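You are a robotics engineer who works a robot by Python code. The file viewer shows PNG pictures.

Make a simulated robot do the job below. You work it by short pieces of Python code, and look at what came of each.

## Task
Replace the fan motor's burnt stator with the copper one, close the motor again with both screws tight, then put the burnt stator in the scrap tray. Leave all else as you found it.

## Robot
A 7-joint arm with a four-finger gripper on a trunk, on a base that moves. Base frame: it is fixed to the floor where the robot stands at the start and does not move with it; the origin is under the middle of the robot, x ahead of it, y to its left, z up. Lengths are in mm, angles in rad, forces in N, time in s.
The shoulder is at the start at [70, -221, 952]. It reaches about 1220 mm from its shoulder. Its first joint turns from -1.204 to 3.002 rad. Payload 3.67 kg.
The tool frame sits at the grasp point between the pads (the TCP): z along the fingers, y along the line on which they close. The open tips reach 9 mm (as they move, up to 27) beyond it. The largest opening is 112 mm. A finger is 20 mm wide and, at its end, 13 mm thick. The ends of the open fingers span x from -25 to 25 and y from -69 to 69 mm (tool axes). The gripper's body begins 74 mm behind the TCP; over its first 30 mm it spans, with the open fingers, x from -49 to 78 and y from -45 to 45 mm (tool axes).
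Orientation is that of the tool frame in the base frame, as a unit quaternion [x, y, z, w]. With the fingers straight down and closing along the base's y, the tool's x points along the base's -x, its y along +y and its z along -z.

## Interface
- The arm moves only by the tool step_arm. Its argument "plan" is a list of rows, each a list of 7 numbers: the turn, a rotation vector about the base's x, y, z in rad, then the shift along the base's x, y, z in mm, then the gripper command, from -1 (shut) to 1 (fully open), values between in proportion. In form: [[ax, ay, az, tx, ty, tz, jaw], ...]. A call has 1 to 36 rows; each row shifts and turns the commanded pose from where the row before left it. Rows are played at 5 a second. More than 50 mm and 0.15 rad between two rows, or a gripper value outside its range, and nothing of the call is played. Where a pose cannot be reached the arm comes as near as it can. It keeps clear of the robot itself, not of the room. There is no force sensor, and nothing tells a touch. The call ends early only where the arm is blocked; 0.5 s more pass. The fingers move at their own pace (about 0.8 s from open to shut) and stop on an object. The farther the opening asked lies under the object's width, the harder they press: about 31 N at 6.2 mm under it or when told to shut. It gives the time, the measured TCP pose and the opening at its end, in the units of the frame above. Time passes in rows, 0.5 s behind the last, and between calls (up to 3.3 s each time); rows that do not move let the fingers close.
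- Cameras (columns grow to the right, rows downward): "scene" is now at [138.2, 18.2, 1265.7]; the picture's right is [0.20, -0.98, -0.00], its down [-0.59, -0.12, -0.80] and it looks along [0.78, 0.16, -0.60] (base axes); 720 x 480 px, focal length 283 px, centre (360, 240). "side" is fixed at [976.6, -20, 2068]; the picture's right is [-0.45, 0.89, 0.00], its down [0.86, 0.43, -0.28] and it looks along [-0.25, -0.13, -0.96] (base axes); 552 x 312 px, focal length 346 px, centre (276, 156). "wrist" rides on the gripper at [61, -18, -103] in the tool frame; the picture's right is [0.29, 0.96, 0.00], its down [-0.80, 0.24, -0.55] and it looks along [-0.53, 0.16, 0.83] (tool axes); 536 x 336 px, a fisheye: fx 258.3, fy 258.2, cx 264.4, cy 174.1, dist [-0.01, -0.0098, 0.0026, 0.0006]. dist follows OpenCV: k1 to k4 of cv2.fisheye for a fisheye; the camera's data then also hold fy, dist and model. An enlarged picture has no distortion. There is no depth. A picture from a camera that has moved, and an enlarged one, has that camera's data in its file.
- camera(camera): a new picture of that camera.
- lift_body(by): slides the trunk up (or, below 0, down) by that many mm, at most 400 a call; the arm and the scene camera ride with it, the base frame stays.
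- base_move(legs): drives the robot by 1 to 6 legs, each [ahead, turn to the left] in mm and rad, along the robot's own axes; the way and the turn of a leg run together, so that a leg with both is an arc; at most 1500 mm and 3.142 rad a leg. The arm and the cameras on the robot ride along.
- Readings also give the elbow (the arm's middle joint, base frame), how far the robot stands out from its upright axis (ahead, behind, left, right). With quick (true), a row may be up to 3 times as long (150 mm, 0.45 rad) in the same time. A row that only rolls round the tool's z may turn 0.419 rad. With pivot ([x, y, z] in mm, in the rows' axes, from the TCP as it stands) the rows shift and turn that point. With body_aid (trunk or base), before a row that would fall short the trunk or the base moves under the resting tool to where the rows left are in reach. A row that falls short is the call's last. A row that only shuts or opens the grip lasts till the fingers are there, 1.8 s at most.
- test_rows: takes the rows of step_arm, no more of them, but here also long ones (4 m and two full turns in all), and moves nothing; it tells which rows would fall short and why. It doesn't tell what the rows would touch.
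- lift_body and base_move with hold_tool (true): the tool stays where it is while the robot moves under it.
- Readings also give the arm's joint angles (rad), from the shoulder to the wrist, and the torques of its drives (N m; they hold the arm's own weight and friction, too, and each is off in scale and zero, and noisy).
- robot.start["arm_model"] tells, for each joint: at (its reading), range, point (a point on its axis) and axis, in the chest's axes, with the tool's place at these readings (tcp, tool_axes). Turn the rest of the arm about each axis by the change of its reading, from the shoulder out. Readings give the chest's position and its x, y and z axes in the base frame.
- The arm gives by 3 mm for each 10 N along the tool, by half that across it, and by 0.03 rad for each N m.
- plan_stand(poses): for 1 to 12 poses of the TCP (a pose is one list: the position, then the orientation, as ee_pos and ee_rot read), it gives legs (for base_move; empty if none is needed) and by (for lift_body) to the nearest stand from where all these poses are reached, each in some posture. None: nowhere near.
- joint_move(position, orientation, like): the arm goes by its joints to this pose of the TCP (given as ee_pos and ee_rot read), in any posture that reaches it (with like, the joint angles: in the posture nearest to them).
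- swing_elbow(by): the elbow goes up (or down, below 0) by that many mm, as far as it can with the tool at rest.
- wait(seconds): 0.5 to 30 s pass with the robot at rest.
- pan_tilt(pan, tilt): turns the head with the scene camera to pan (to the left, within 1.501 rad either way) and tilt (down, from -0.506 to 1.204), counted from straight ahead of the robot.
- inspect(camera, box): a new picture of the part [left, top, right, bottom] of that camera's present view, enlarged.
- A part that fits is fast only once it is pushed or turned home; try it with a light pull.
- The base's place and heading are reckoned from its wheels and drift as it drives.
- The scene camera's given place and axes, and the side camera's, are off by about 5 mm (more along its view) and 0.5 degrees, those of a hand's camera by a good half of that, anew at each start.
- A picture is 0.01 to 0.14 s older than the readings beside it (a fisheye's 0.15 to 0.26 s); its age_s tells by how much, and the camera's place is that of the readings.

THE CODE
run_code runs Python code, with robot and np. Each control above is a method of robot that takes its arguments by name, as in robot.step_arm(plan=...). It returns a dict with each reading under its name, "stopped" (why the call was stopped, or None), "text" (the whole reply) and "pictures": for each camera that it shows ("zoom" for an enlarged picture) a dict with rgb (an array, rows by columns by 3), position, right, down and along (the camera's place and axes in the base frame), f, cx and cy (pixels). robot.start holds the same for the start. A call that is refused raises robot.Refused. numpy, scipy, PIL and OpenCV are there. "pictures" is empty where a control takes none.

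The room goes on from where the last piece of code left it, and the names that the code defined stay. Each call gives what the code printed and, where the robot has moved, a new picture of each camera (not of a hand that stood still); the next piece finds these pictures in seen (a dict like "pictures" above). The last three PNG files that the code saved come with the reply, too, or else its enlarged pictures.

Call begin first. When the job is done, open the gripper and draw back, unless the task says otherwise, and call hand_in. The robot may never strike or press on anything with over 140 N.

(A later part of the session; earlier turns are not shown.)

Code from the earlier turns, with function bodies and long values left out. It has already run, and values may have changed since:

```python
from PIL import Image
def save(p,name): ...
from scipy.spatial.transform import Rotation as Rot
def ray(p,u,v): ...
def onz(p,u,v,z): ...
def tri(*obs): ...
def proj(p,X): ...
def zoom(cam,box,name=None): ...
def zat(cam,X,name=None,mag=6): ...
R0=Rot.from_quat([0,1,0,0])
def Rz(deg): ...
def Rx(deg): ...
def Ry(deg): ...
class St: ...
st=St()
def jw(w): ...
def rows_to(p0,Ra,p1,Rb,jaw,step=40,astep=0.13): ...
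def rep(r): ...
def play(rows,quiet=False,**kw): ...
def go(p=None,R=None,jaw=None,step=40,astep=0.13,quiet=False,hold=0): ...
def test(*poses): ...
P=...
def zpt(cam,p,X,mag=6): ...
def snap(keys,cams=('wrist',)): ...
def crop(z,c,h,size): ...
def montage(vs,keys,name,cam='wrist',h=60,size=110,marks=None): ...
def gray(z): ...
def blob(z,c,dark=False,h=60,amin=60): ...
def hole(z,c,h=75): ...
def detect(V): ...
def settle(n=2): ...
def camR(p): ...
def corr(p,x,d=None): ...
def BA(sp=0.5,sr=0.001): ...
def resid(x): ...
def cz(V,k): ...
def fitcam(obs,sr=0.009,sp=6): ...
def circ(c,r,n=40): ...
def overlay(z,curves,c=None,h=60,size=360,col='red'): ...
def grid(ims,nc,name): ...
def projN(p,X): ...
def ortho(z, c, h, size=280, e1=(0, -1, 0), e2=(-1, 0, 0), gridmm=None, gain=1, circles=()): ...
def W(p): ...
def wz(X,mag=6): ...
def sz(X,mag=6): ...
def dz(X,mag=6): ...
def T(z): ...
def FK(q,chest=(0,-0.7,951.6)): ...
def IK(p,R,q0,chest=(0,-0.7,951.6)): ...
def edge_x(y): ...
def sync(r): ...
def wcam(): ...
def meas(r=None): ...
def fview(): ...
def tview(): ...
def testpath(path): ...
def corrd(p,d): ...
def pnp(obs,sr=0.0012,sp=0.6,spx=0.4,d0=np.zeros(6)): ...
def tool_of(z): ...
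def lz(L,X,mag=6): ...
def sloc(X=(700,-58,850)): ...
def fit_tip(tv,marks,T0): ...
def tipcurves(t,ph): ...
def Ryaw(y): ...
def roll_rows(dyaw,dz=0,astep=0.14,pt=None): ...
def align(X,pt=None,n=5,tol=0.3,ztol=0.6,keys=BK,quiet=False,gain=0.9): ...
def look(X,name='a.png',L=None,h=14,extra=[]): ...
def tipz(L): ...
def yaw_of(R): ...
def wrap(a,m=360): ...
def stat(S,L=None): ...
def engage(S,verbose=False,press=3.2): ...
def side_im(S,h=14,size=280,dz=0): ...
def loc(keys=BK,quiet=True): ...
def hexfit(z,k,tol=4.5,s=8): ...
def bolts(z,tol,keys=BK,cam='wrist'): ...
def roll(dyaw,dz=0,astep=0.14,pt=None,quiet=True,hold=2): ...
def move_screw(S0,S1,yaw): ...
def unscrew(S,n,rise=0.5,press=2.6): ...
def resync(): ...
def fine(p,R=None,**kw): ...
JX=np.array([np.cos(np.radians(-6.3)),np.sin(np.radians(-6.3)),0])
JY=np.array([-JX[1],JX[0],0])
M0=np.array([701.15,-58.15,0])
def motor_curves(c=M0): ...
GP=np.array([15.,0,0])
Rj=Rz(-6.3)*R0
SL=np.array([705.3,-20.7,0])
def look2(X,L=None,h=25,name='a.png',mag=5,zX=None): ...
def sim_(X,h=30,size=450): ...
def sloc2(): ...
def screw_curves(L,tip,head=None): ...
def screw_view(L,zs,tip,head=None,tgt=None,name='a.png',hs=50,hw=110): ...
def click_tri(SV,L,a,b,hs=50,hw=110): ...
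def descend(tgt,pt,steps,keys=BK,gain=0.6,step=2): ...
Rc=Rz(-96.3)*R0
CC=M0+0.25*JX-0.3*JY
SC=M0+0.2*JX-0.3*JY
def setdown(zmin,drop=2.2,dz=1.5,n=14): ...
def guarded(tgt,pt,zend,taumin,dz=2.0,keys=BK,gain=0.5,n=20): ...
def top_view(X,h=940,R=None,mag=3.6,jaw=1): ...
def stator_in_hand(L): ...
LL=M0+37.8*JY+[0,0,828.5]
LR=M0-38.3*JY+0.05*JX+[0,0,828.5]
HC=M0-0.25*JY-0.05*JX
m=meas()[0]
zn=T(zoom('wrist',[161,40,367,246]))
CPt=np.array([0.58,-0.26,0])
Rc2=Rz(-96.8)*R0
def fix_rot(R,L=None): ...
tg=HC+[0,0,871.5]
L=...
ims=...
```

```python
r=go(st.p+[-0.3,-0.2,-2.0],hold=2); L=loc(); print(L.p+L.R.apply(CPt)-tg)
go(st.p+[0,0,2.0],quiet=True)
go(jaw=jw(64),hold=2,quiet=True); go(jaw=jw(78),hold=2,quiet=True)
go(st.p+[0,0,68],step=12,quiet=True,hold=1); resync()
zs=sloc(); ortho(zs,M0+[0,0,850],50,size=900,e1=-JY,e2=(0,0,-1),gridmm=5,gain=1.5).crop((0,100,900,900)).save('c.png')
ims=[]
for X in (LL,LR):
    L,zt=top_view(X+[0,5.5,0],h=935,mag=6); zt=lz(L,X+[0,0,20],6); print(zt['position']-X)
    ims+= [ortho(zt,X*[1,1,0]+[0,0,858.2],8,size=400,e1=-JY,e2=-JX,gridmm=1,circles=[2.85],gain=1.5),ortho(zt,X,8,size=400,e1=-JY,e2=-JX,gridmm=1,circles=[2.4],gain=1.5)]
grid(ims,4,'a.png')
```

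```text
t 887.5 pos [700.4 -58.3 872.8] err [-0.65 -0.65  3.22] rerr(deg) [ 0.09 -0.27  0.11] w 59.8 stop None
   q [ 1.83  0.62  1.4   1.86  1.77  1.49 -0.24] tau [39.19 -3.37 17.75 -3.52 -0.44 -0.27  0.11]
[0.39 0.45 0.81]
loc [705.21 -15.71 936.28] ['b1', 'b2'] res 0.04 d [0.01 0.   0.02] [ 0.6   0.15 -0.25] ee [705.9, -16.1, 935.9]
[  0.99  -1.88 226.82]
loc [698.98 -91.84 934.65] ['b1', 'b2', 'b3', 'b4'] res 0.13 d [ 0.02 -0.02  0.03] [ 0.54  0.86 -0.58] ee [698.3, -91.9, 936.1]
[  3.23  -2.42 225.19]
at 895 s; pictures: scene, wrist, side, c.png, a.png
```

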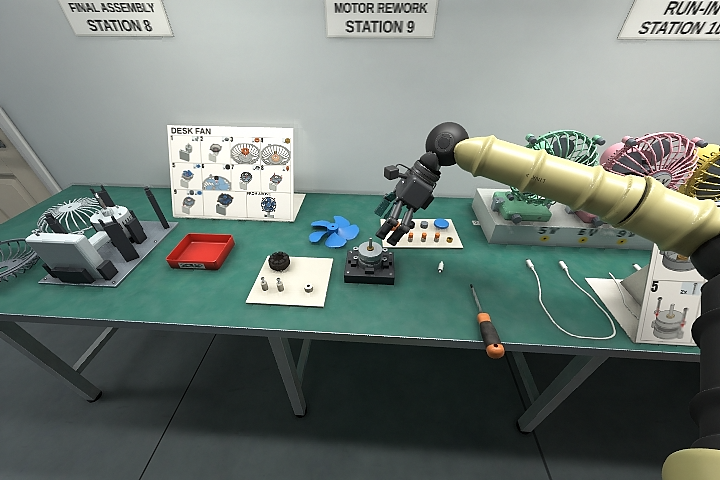

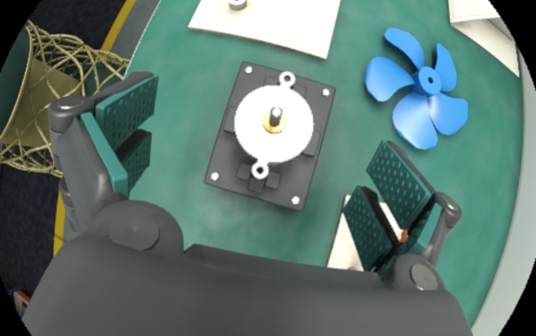

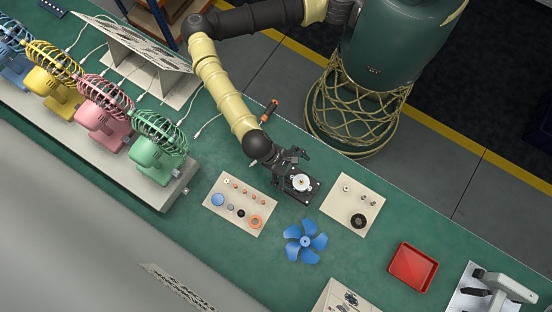

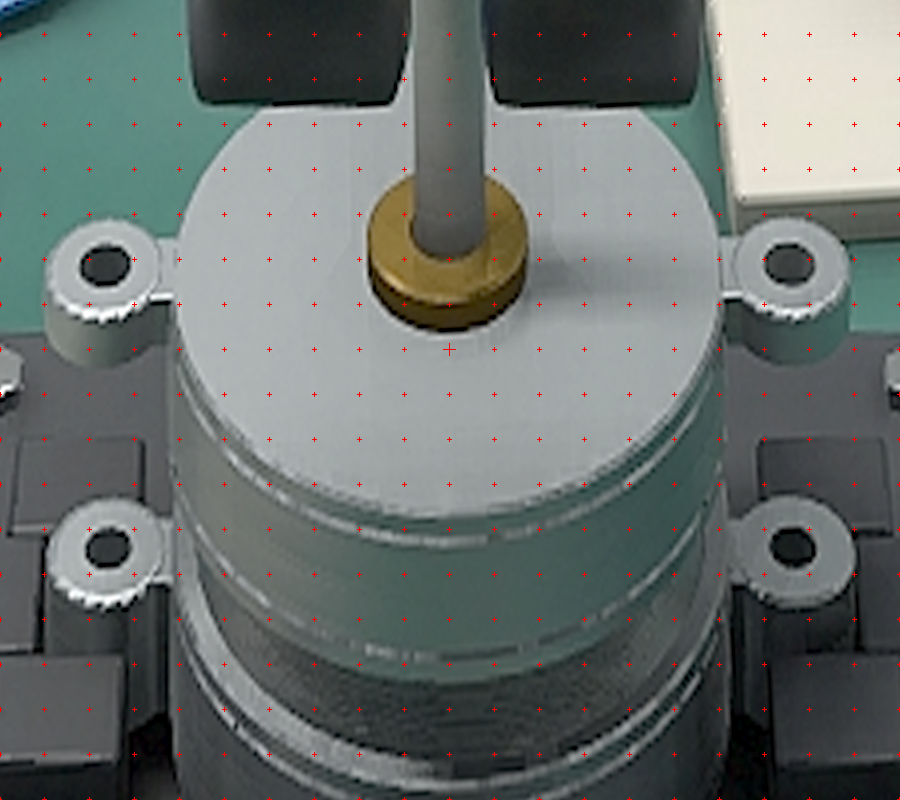

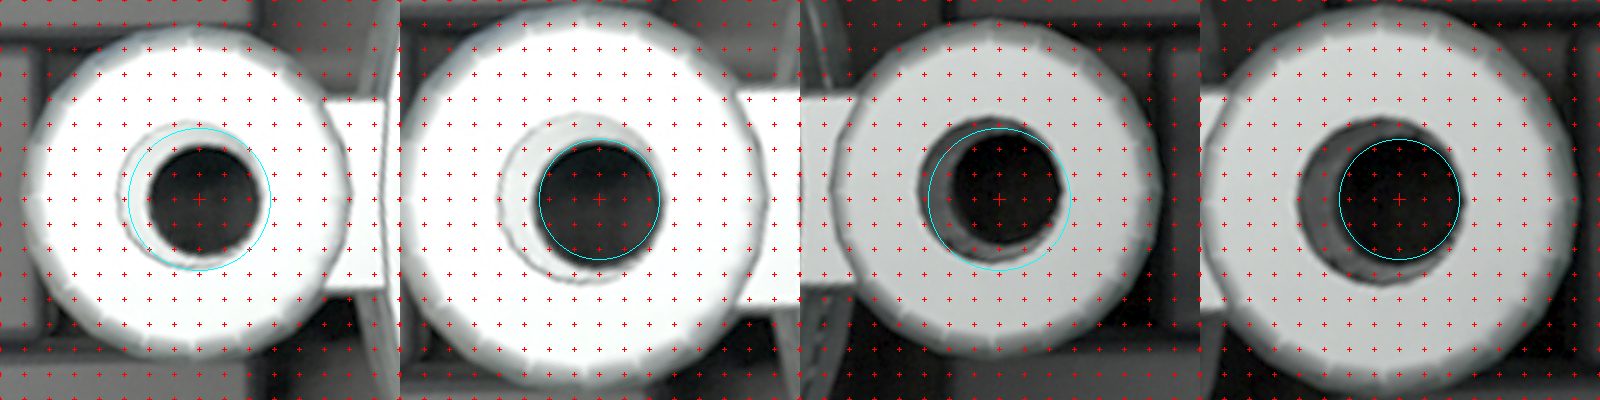

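```python
EL=LL*[1,1,0]+0.4*JY+0.2*JX+[0,0,858.2]; ER=LR*[1,1,0]+0.4*JY+0.4*JX+[0,0,858.2]; LL=LL-0.15*JX
go([690,20,950],Rz(-50)*R0,jaw=jw(22),step=25,quiet=True)
go(P['h1']+[0,0,90]-Rj.apply(GP),Rj,step=25,quiet=True,hold=3)
def heads(L,zs,keys=('h1','h2')):
    ims=[]
    for k in keys:
        X=P[k]*[1,1,0]+[0,0,827.3]
        ims+=[ortho(lz(L,X),X,8,size=400,e1=-JY,e2=-JX,gridmm=1,circles=[3.7],gain=1.3),ortho(zs,X,8,size=400,e1=-JY,e2=-JX,gridmm=1,circles=[3.7],gain=1.5)]
    grid(ims,len(ims),'a.png')
L=loc(['h3','b1','b2'],quiet=False); zs=sloc2(); print(zs['n']); heads(L,zs); print(L.cam['position'],zs['position'])
```

```text
loc [652.78 209.12 904.36] ['b1', 'b2', 'h3'] res 0.34 d [-0.02 -0.01  0.  ] [-2.37  2.99  0.46] ee [655.1, 207.4, 902.7]
1
[ 593.74  198.23 1007.39] [ 145.5    -4.23 1328.8 ]
at 900 s; pictures: scene, wrist, side, a.png
```

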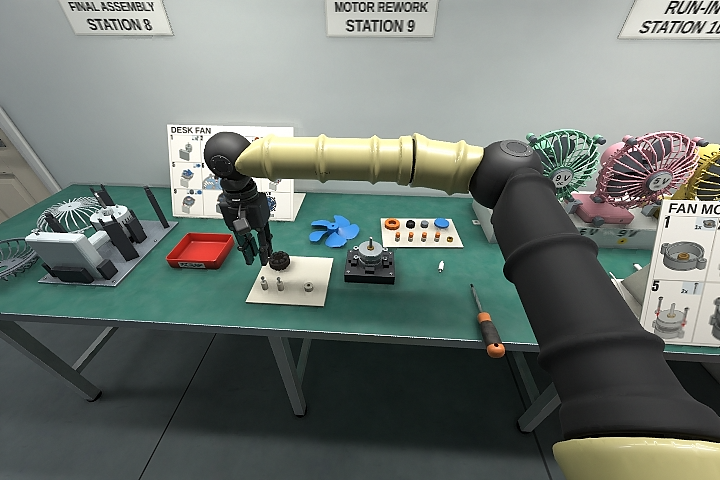

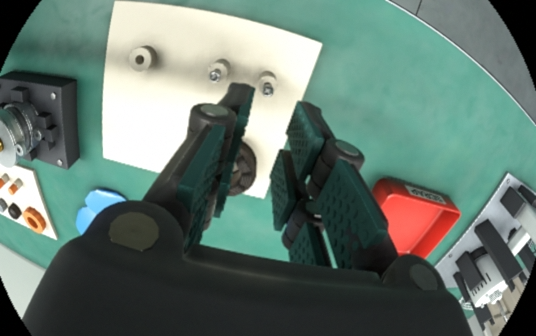

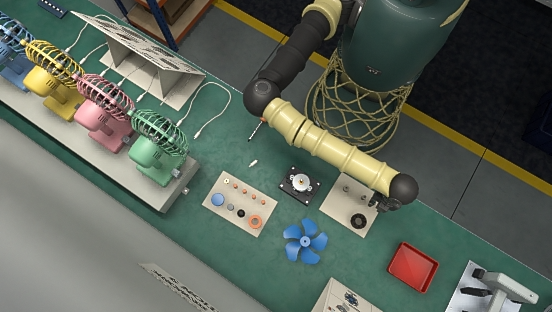

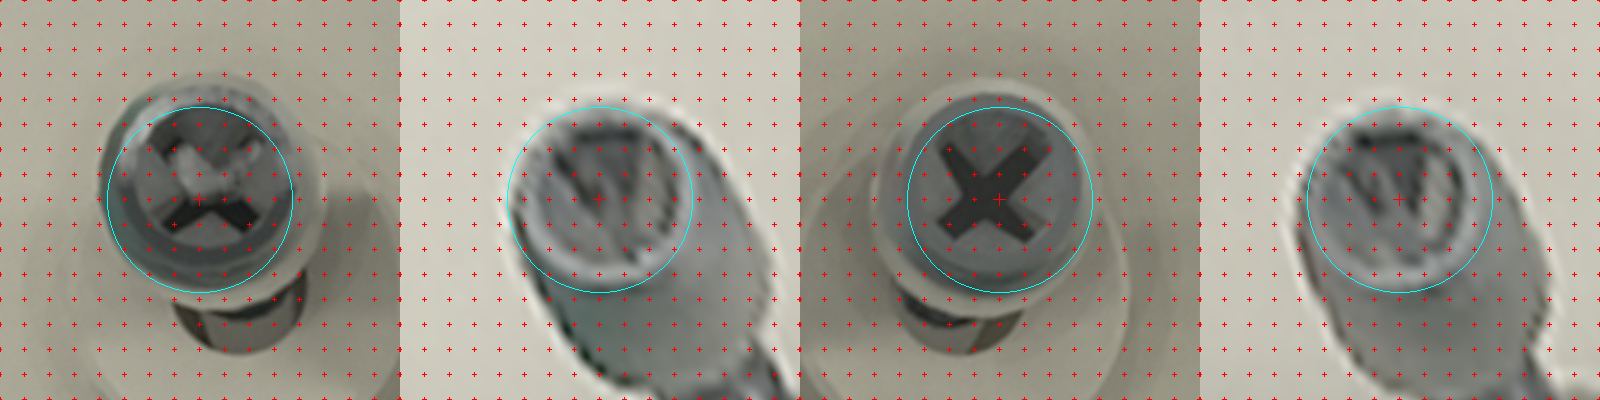

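```python
SK=['h3','b1','b2']
st.last=robot.wait(seconds=0.5); L=loc(SK,quiet=False); heads(L,sloc2()); print(st.last['robot x, y, heading'])
```

```text
loc [653.96 207.96 904.12] ['b1', 'b2', 'h3'] res 0.23 d [-0.03 -0.03 -0.  ] [-1.12  1.78  0.21] ee [655.1, 207.5, 902.6]
[0.3, -0.7, 0.002]
at 901 s; pictures: scene, wrist, side, a.png
```

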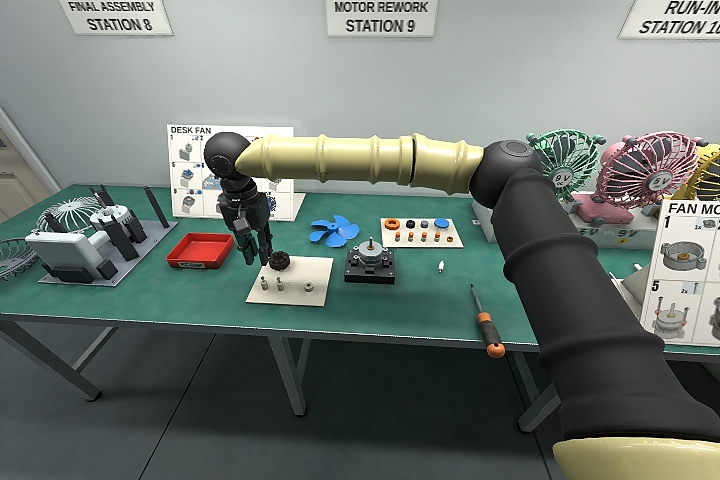

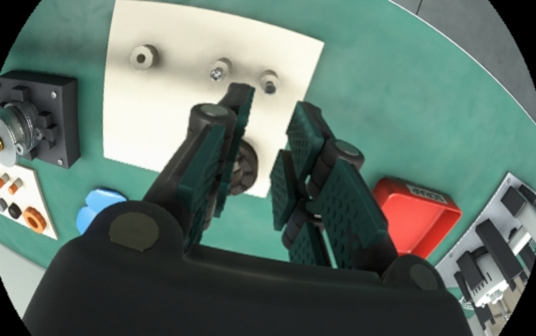

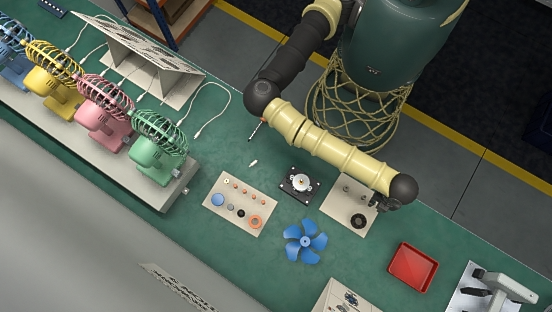

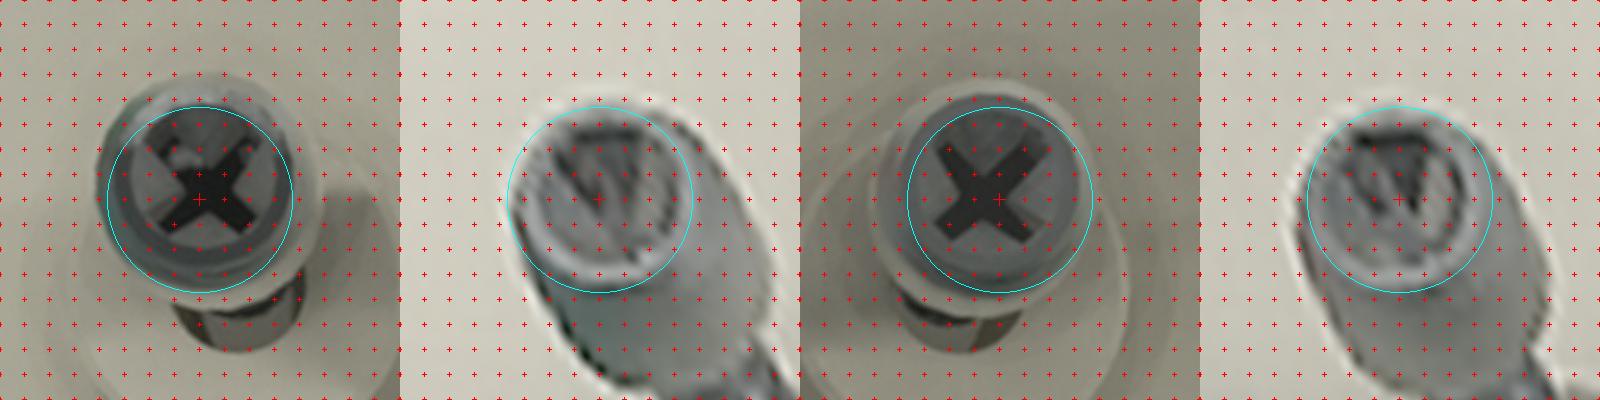

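```python
def pick_screw(k,off):
    X=P[k]*[1,1,0]+off+[0,0,846.6]
    L=loc(SK); z=(L.p[2]-X[2])
    L=descend(X,GP,[z-18,10,5],SK,gain=0.7,step=8)
    L=align(X,pt=GP,keys=SK,n=4,tol=0.55,ztol=0.8,gain=0.6)
    r=go(jaw=jw(2.5),hold=3); L=loc(SK); tgt=L.p.copy()
    for dzz in (8,10,12):
        e=tgt-L.p; r=go(st.p+[0.5*e[0],0.5*e[1],dzz],step=2.5,hold=1,quiet=True); L=loc(SK); print(L.p-tgt,r['gripper_width'],r['joint torques'][0])
    go(st.p+[0,0,8],quiet=True,hold=3); return loc(SK)
L=pick_screw('h1',0.9*JX+0.1*JY)
SP=np.array([15.,0,59.5]); SV=screw_view(L,sloc2(),SP)
```

```text
cmd -39.51172568040886 moved -38.8 pt-tgt [-0.88  0.08 18.78] n 2 w 22.0 tau [45.49  1.48 21.25 -3.54]
 cmd -10 moved -9.1 pt-tgt [1.03 0.23 9.63] n 2 w 22.0 tau [46.49  1.4  22.1  -2.9 ]
 cmd -5 moved -6.2 pt-tgt [0.44 0.5  3.44] n 3 w 22.0 tau [45.96  1.25 22.05 -3.2 ]
  align 0 [-0.43 -0.52 -3.46] ['b1', 'b2', 'h3'] tilt [ 0.1  -0.02]
  align 1 [ 0.77  0.41 -0.98] ['b1', 'h3'] tilt [0.07 0.02]
  align 2 [ 1.22 -0.2   0.56] ['b1', 'h3'] tilt [0.07 0.09]
  align 3 [ 0.84 -0.89  1.28] ['b1', 'h3'] tilt [0.16 0.  ]
  align 4 [0.63 0.07 0.05] ['b1', 'h3'] tilt [0.05 0.05]
t 907.7 pos [656.5 207.5 846.1] err [-1.48 -1.21  0.39] rerr(deg) [ 0.23 -0.01 -0.01] w 9.0 stop None
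   q [ 1.7   0.16  1.52  1.66  1.7   1.53 -1.53] tau [45.64  1.33 21.47 -2.98 -0.3  -0.05  0.13]
[-0.11 -0.11  9.58] 9.0 45.86
[ 0.2   0.28 17.61] 9.0 46.08
[ 0.57  0.66 29.03] 9.0 45.98
at 913 s; pictures: scene, wrist, side, a.png
```

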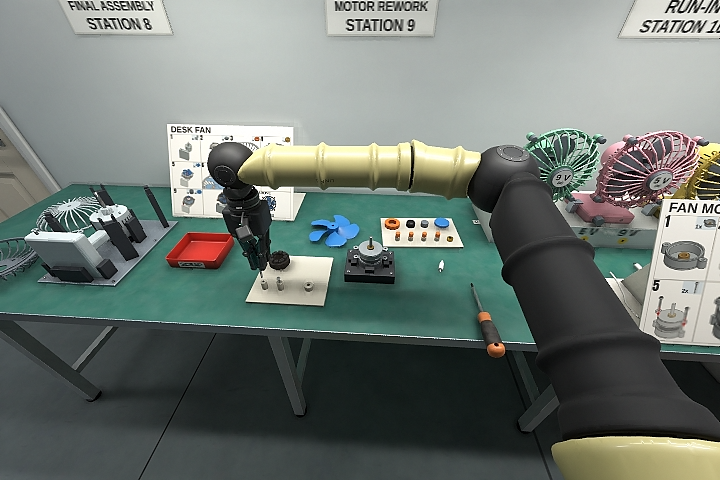

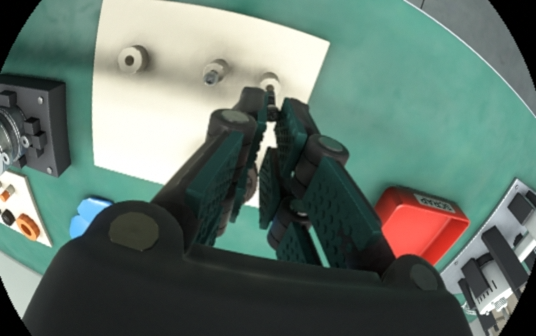

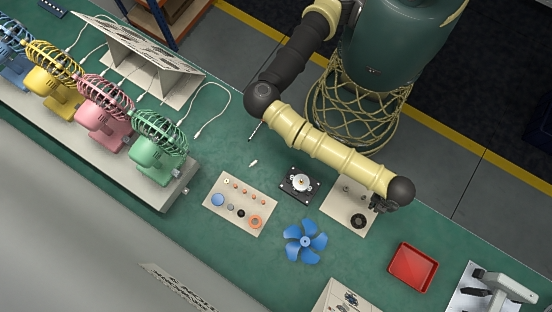

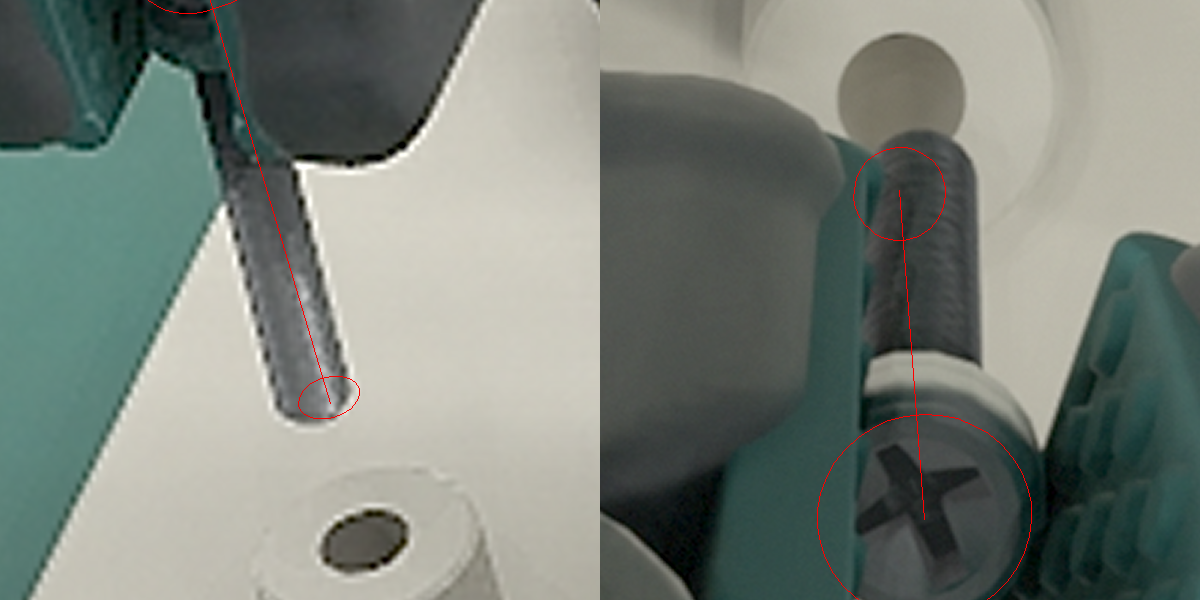

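```python
def screw_pose(SV,L,a,b,hd):
    tip=click_tri(SV,L,a,b)+[0,0,0.6]
    zs,zz,cs,cw=SV; q=cw+(np.array(hd)-[600,0]+.5-300)*2*110/600
    head=onz(T(zz),*q,tip[2]-39.6); print('head',head,'slant deg',np.degrees((tip-head)[:2]/39.6)); return tip,head
def upright(R,tip,head):
    a=R.apply(tip-head); a/=np.linalg.norm(a); c=np.cross(a,[0,0,-1]); return Rot.from_rotvec(c/np.linalg.norm(c)*np.arcsin(np.linalg.norm(c)))*R
SP,SH=screw_pose(SV,L,(312,399),(926,177),(930,512))
Rs=upright(Rj,SP,SH)
go(st.p+[0,0,55],step=15,quiet=True); resync()
go(EL+[0,0,25]-Rs.apply(SP),Rs,step=20,quiet=True,hold=4)
L=align(EL+[0,0,10],pt=SP,n=1); fix_rot(Rs,L); L=loc()
print('screw tilt',np.degrees(L.R.apply(SP-SH)[:2]/39.6))
SV=screw_view(L,sloc(),SP,SH,tgt=EL)
```

```text
tool pt [16.24  0.65 57.86] [0.11 0.11]
head [15.45  0.04 18.86] slant deg [1.14 0.89]
  align 0 [  0.81  -1.53 -14.63] ['b2', 'b3', 'b4'] tilt [ 1.02 -0.63]
  align 1 [-0.9  -0.04 -1.76] ['b2', 'b4'] tilt [ 1.01 -0.57]
rot err [-0.44 -0.02  0.03]
screw tilt [-0.07 -0.06]
at 918 s; pictures: scene, wrist, side, a.png
```

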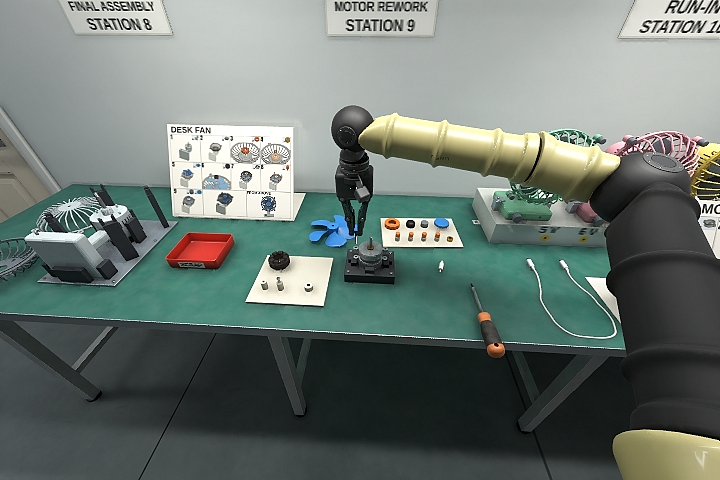

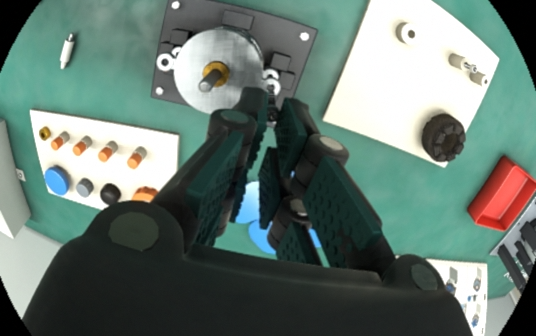

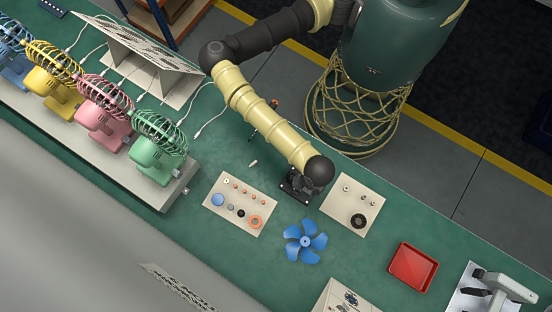

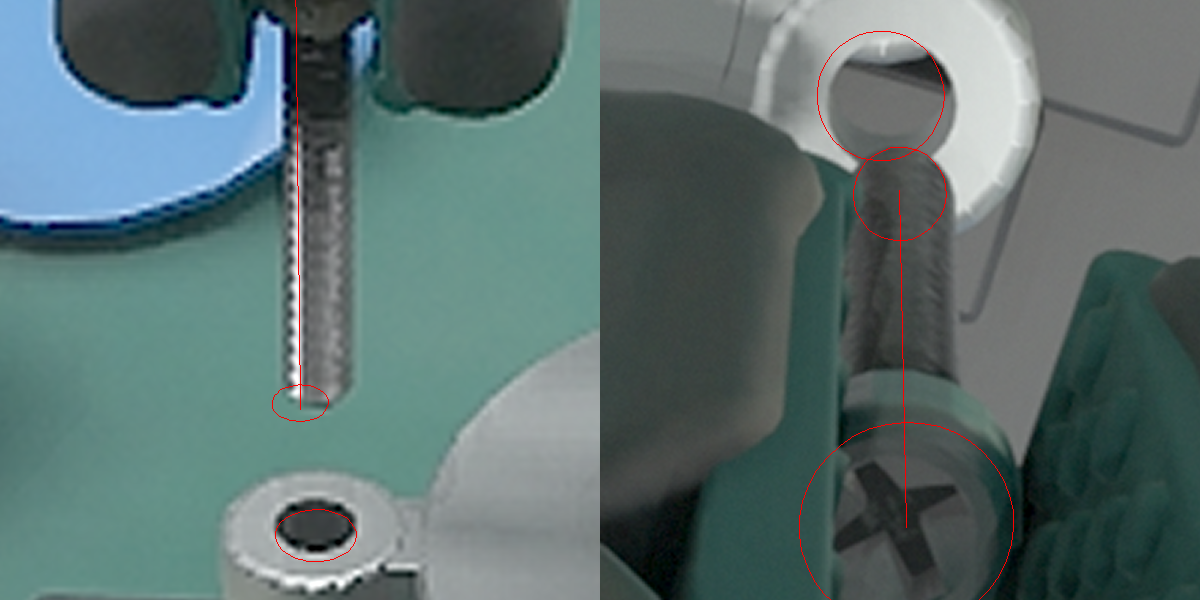

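```python
EL[2]=ER[2]=858.6
st.last=settle(1.5)
L=descend(EL,SP,[5],gain=0.8); st.last=settle(1)
L=align(EL+[0,0,3],pt=SP,n=4,tol=0.4,ztol=1.0,gain=0.6); st.last=settle(1); L=loc(); print(L.p+L.R.apply(SP)-EL)
SV=screw_view(L,sloc(),SP,SH,tgt=EL)
```

```text
cmd -5 moved -4.4 pt-tgt [ 0.83 -0.    7.25] n 2 w 9.0 tau [44.95 -1.49 21.53 -3.75]
  align 0 [-0.02  0.24 -3.34] ['b2', 'b4'] tilt [ 0.92 -1.07]
  align 1 [-0.5  -0.69 -1.94] ['b2', 'b4'] tilt [ 0.83 -1.15]
  align 2 [ 0.46 -0.64 -0.56] ['b2', 'b4'] tilt [ 0.98 -1.17]
  align 3 [-0.87  0.96 -0.46] ['b2', 'b4'] tilt [ 0.96 -1.1 ]
  align 4 [ 0.02  0.11 -0.17] ['b2', 'b4'] tilt [ 0.94 -1.15]
[ 0.05 -0.14  3.17]
at 926 s; pictures: scene, wrist, side, a.png
```

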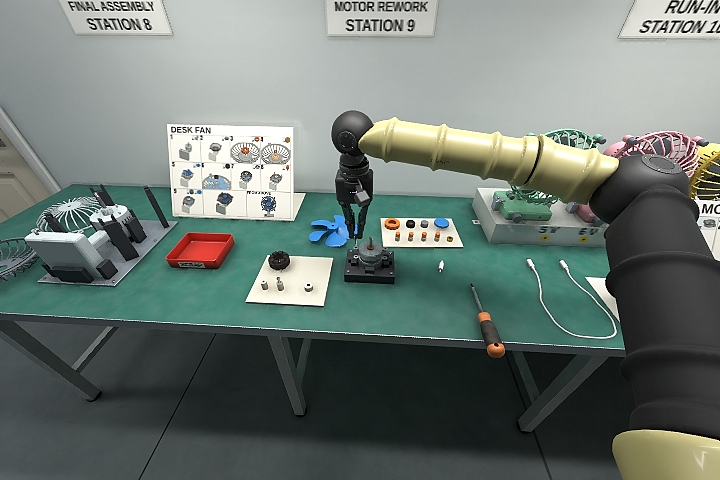

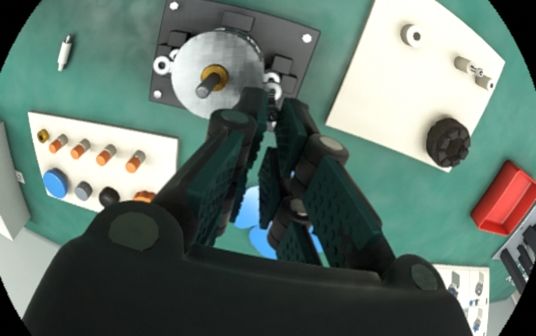

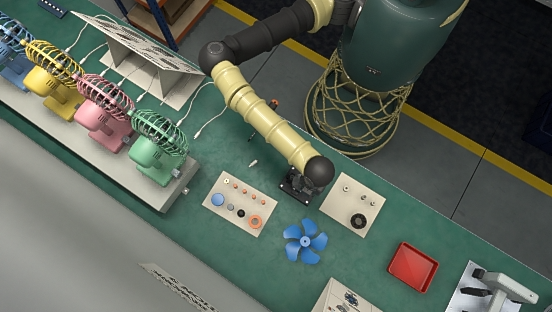

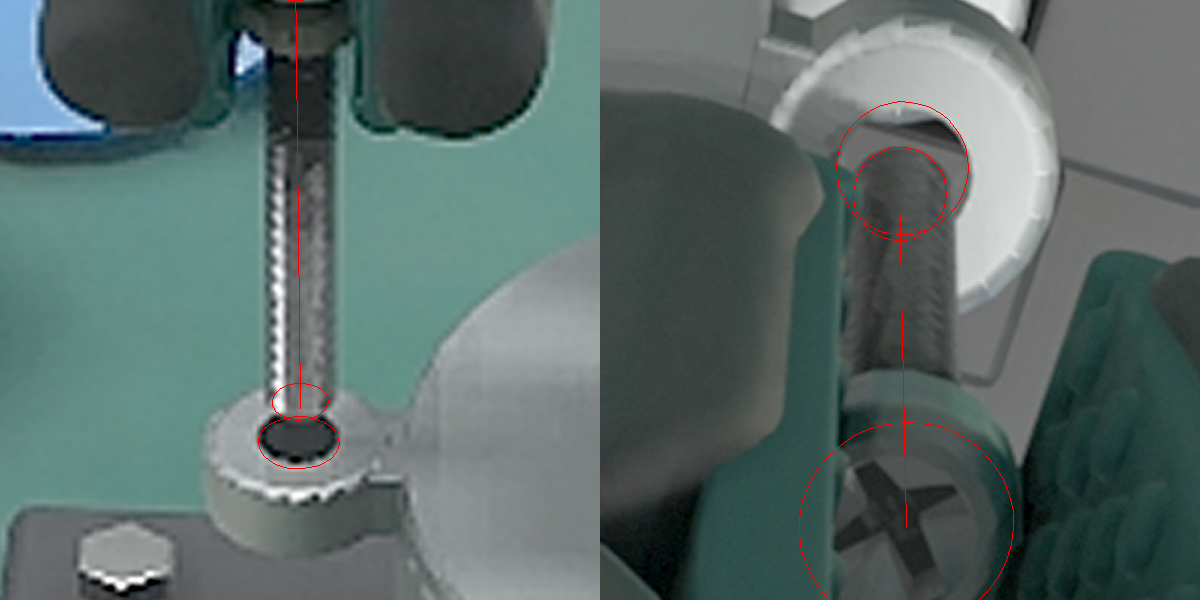

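```python
L=guarded(EL,SP,EL[2]-4,43.2,dz=1.8,gain=0.4)
if st.last['joint torques'][0]>43.2:
    mid=(EL+LL)/2; mid[2]=LL[2]
    L=guarded(mid,SP,LL[2]+3,43.0,dz=5,gain=0.5)
st.last=settle(0.7); L=loc()
SV=screw_view(L,sloc(),SP,SH,tgt=LL)
```

```text
pt-tgt [-0.78 -0.27  1.67] n 2 w 9.0 tau [44.48 -2.04 21.37 -4.14 -0.27  0.02  0.08]
 pt-tgt [-0.39  0.04 -0.21] n 2 w 9.0 tau [44.31 -1.37 21.04 -4.   -0.35 -0.13  0.09]
 pt-tgt [ 0.2  -0.45 -2.21] n 2 w 9.0 tau [45.4  -1.13 21.58 -3.51 -0.32 -0.07  0.17]
 pt-tgt [-0.49  0.27 -3.93] n 2 w 9.0 tau [44.85 -2.3  21.38 -3.95 -0.26  0.    0.08]
 pt-tgt [-0.48  0.38 21.73] n 2 w 9.0 tau [44.73 -1.42 21.35 -3.85 -0.26 -0.03  0.1 ]
 pt-tgt [ 1.28 -0.01 16.48] n 2 w 9.0 tau [45.05 -2.21 21.63 -3.44 -0.39 -0.14  0.12]
 pt-tgt [ 0.06  0.63 11.47] n 3 w 9.0 tau [45.08 -1.57 21.57 -3.63 -0.27 -0.08  0.05]
 pt-tgt [0.   0.81 7.4 ] n 3 w 9.0 tau [44.84 -1.08 21.49 -3.29 -0.26 -0.11  0.1 ]
 pt-tgt [-0.49 -0.13  3.77] n 2 w 9.0 tau [45.13 -1.17 21.73 -2.97 -0.29 -0.08  0.11]
 pt-tgt [ 0.02 -0.63  2.29] n 2 w 9.0 tau [44.87 -1.75 21.53 -3.19 -0.24 -0.05  0.14]
at 935 s; pictures: scene, wrist, side, a.png
```

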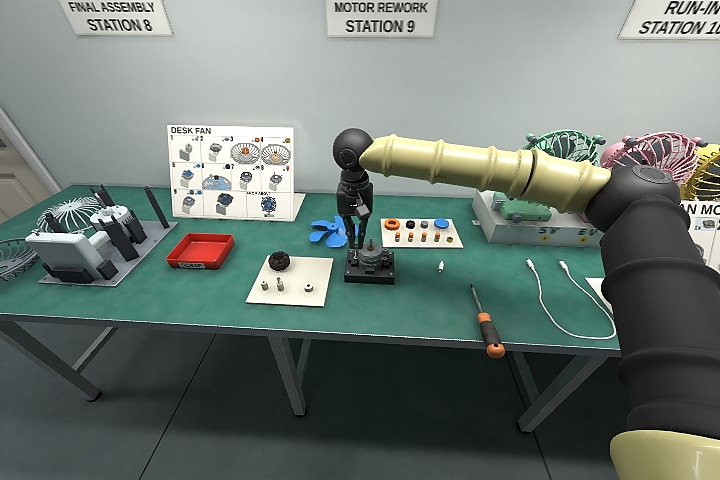

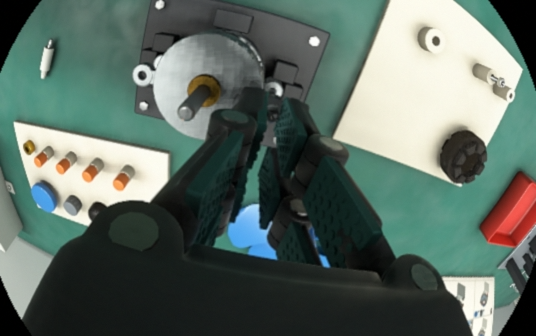

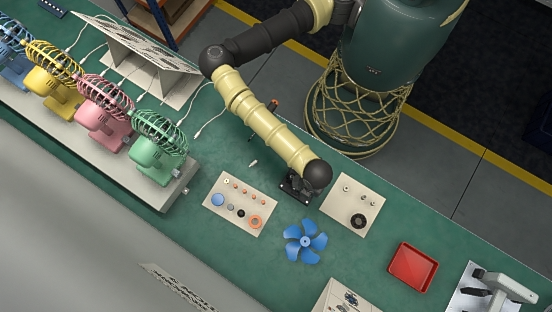

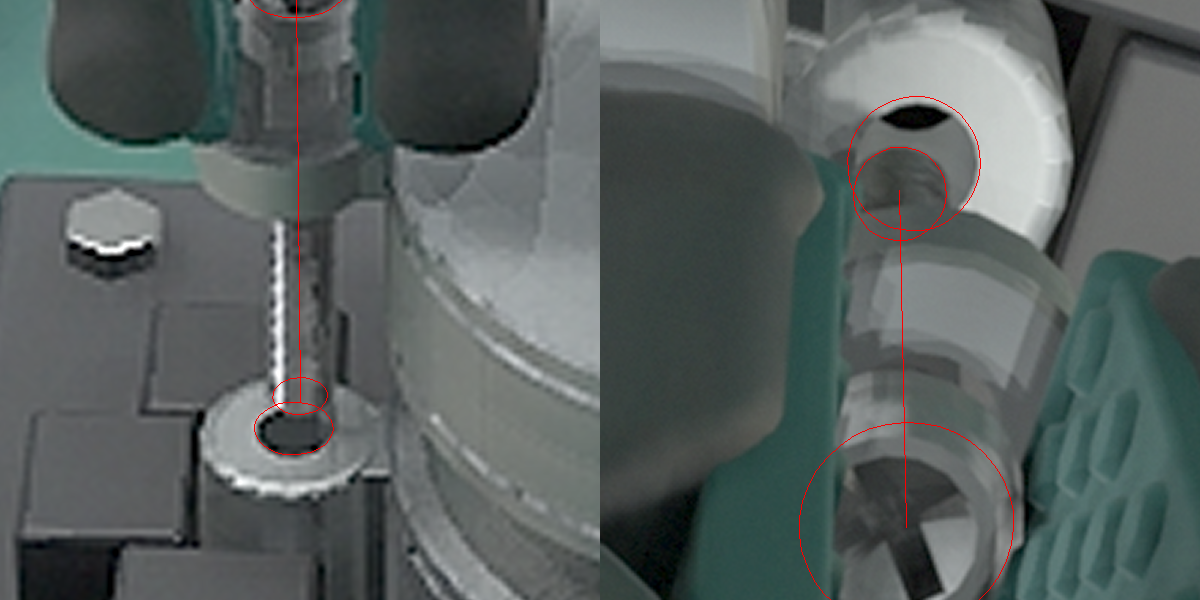

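```python
L=align(LL+[0,0,1.3],pt=SP,n=4,tol=0.3,ztol=0.8,gain=0.55)
L=guarded(LL,SP,LL[2]-2.5,43.3,dz=1.0,gain=0.4,n=7)
st.last=settle(0.7); L=loc(); print('head top z',(L.p+L.R.apply(SH))[2])
SV=screw_view(L,sloc(),SP,SH,tgt=LL)
```

```text
align 0 [-0.67  0.53 -0.66] ['b2', 'b4'] tilt [ 0.87 -1.1 ]
  align 1 [ 0.19 -0.39  0.81] ['b1', 'b2', 'b4'] tilt [ 0.96 -1.19]
  align 2 [-0.07 -0.03 -0.15] ['b2', 'b4'] tilt [ 0.96 -1.1 ]
 pt-tgt [0.06 0.1  1.25] n 3 w 8.9 tau [44.99 -1.85 21.63 -3.13 -0.29 -0.02  0.12]
 pt-tgt [0.15 0.01 0.53] n 3 w 8.9 tau [45.89 -1.3  21.45 -3.61 -0.5   0.24  0.12]
 pt-tgt [ 0.04  0.3  -0.55] n 3 w 8.9 tau [45.52 -1.61 21.31 -2.29 -0.01 -0.26  0.1 ]
 pt-tgt [-0.31  0.52 -0.46] n 3 w 8.9 tau [43.57 -1.76 20.07 -3.31 -0.22  0.14  0.1 ]
 pt-tgt [-0.36  0.6  -0.59] n 3 w 8.9 tau [39.54 -1.89 17.2  -1.1   0.43  0.27  0.09]
 touch
head top z 867.4190923702531
at 940 s; pictures: scene, wrist, side, a.png
```

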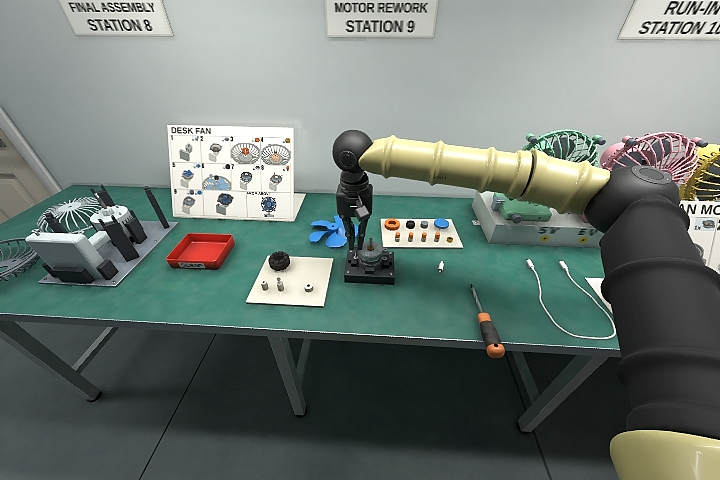

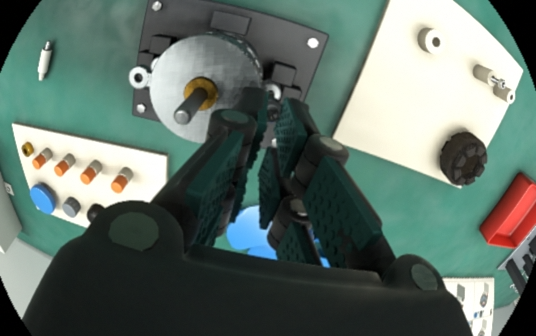

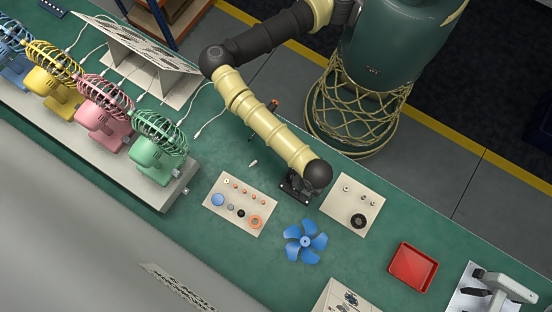

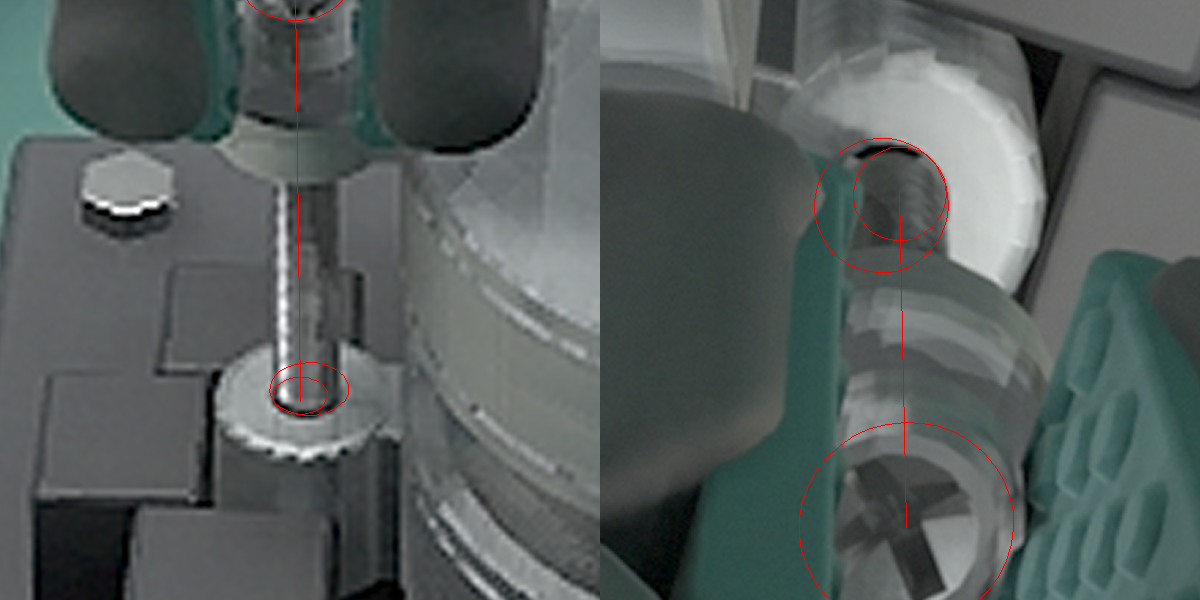

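```python
go(st.p+[0,0,2.0],quiet=True)
go(jaw=jw(14),hold=2,quiet=True); go(jaw=jw(22),hold=1,quiet=True)
go(st.p+[0,0,45],step=8,quiet=True,hold=1); resync()
sim_(SL+[0,0,848],size=500).save('b.png')
go(P['h2']+[0,0,115]-Rj.apply(GP),Rj,step=25,quiet=True); go(P['h2']+[0,0,85]-Rj.apply(GP),Rj,step=15,quiet=True,hold=2); st.last=settle(1)
L=pick_screw('h2',0.8*JX+0.4*JY); st.last=settle(1); L=loc(SK)
SP=np.array([15.,0,58.5]); SV=screw_view(L,sloc2(),SP)
```

```text
cmd -30.156012481275525 moved -29.3 pt-tgt [-1.43 -1.17 18.73] n 3 w 21.8 tau [45.39  1.03 21.19 -3.41]
 cmd -10 moved -10.9 pt-tgt [ 0.17 -0.43  7.85] n 2 w 21.8 tau [45.44  0.6  21.44 -2.76]
 cmd -5 moved -5.3 pt-tgt [ 1.04 -1.26  2.48] n 1 w 21.8 tau [46.21  0.98 21.92 -2.52]
  align 0 [-1.02  1.26 -2.48] ['h3'] tilt [0.37 0.02]
  align 1 [ 0.15 -1.47 -0.62] ['b1', 'b2', 'h3'] tilt [0.41 0.06]
  align 2 [ 0.19 -1.65 -0.5 ] ['b1', 'b2', 'h3'] tilt [0.41 0.08]
  align 3 [ 0.13 -0.42 -0.61] ['b1', 'b2', 'h3'] tilt [0.42 0.17]
t 953.9 pos [651.8 170.2 846.5] err [-0.31  0.72 -3.06] rerr(deg) [ 0.11 -0.01 -0.  ] w 8.6 stop None
   q [ 1.7   0.24  1.53  1.74  1.69  1.54 -1.53] tau [45.45  0.98 21.65 -3.05 -0.26 -0.01  0.08]
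[-0.44  0.62  8.42] 8.6 45.54
[-0.88 -0.46 16.9 ] 8.6 45.41
[ 0.09 -0.92 28.81] 8.6 46.0
at 960 s; pictures: scene, wrist, side, b.png, a.png
```

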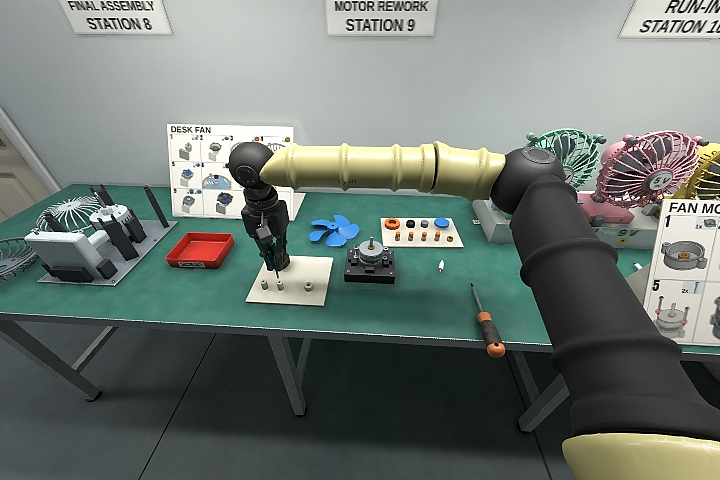

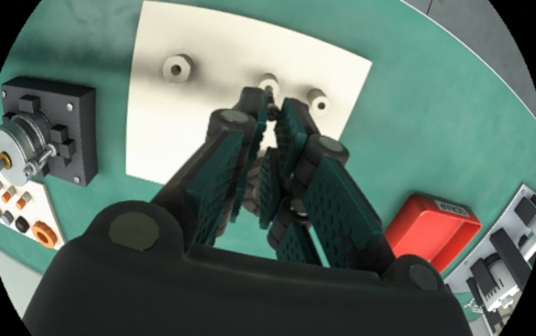

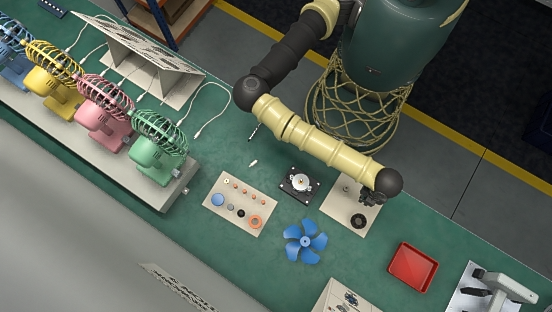

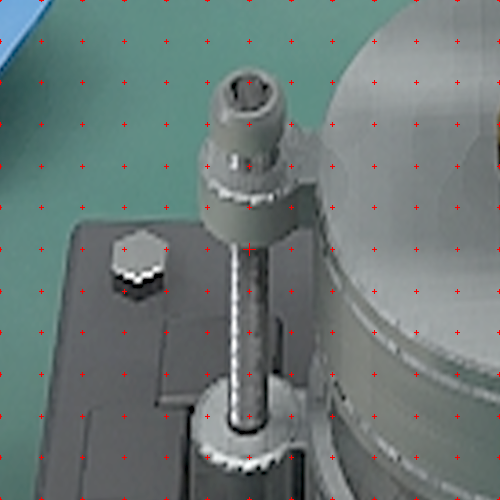

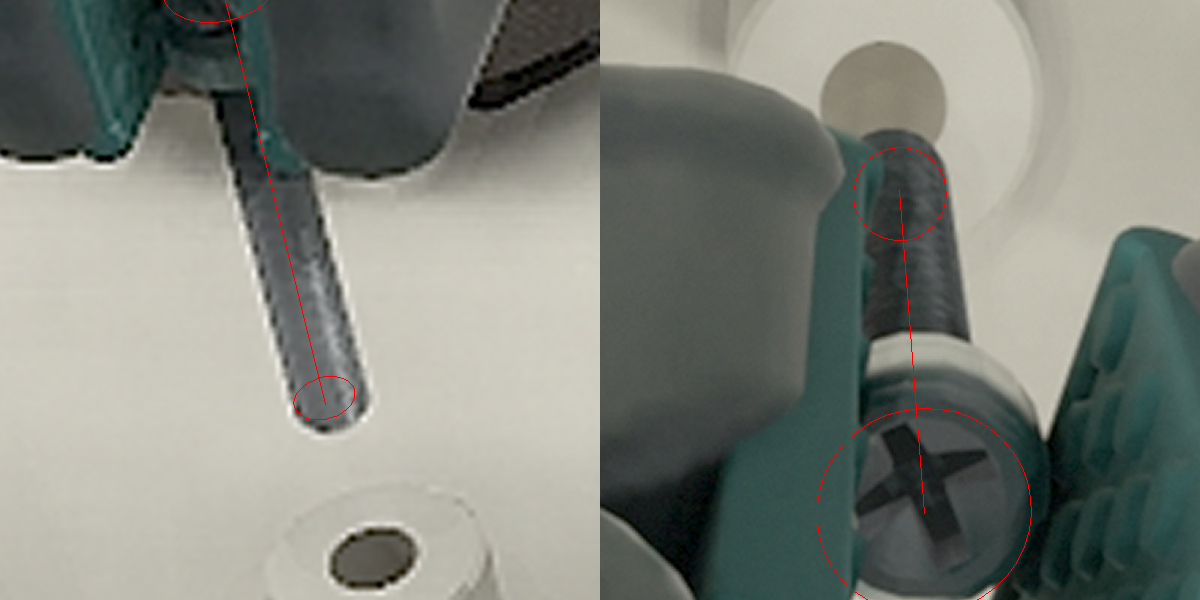

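```python
SP,SH=screw_pose(SV,L,(331,408),(899,175),(932,487))
Rs=upright(Rj,SP,SH)
go(st.p+[0,0,85],step=15,quiet=True); resync()
go(ER+[0,0,55]-Rs.apply(SP),Rs,step=20,quiet=True,hold=2); st.last=settle(1)
L=loc(); fix_rot(Rs,L)
L=descend(ER,SP,[25,15],gain=0.8,step=6); st.last=settle(0.7)
L=align(ER+[0,0,3],pt=SP,n=5,tol=0.4,ztol=1.0,gain=0.65); st.last=settle(1); L=loc(); print(L.p+L.R.apply(SP)-ER,'screw tilt',np.degrees(L.R.apply(SP-SH)[:2]/39.6))
SV=screw_view(L,sloc(),SP,SH,tgt=ER)
```

```text
tool pt [15.61 -0.39 58.26] [0.17 0.17]
head [15.98 -0.03 19.26] slant deg [-0.54 -0.52]
rot err [0.01 0.12 0.  ]
 cmd -25 moved -26.4 pt-tgt [-0.82 -0.65 28.7 ] n 3 w 8.6 tau [42.76 -3.02 21.16 -3.72]
 cmd -15 moved -10.9 pt-tgt [ 1.25  0.78 17.78] n 3 w 8.6 tau [43.43 -2.13 21.43 -3.53]
  align 0 [ -1.06  -1.05 -12.09] ['b1', 'b2', 'b3'] tilt [-0.4   1.09]
  align 1 [-1.37 -0.31 -2.74] ['b1', 'b2', 'b3'] tilt [-0.45  1.06]
  align 2 [-0.48  0.01 -1.88] ['b1', 'b2', 'b3'] tilt [-0.39  1.11]
  align 3 [ 0.39 -0.68 -0.42] ['b2', 'b3'] tilt [-0.39  1.11]
  align 4 [ 0.15 -0.47 -0.36] ['b2', 'b3'] tilt [-0.39  1.13]
  align 5 [ 0.1  -0.31 -0.2 ] ['b2', 'b3'] tilt [-0.39  1.12]
[-0.09  0.33  3.21] screw tilt [0.09 0.54]
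at 973 s; pictures: scene, wrist, side, a.png
```

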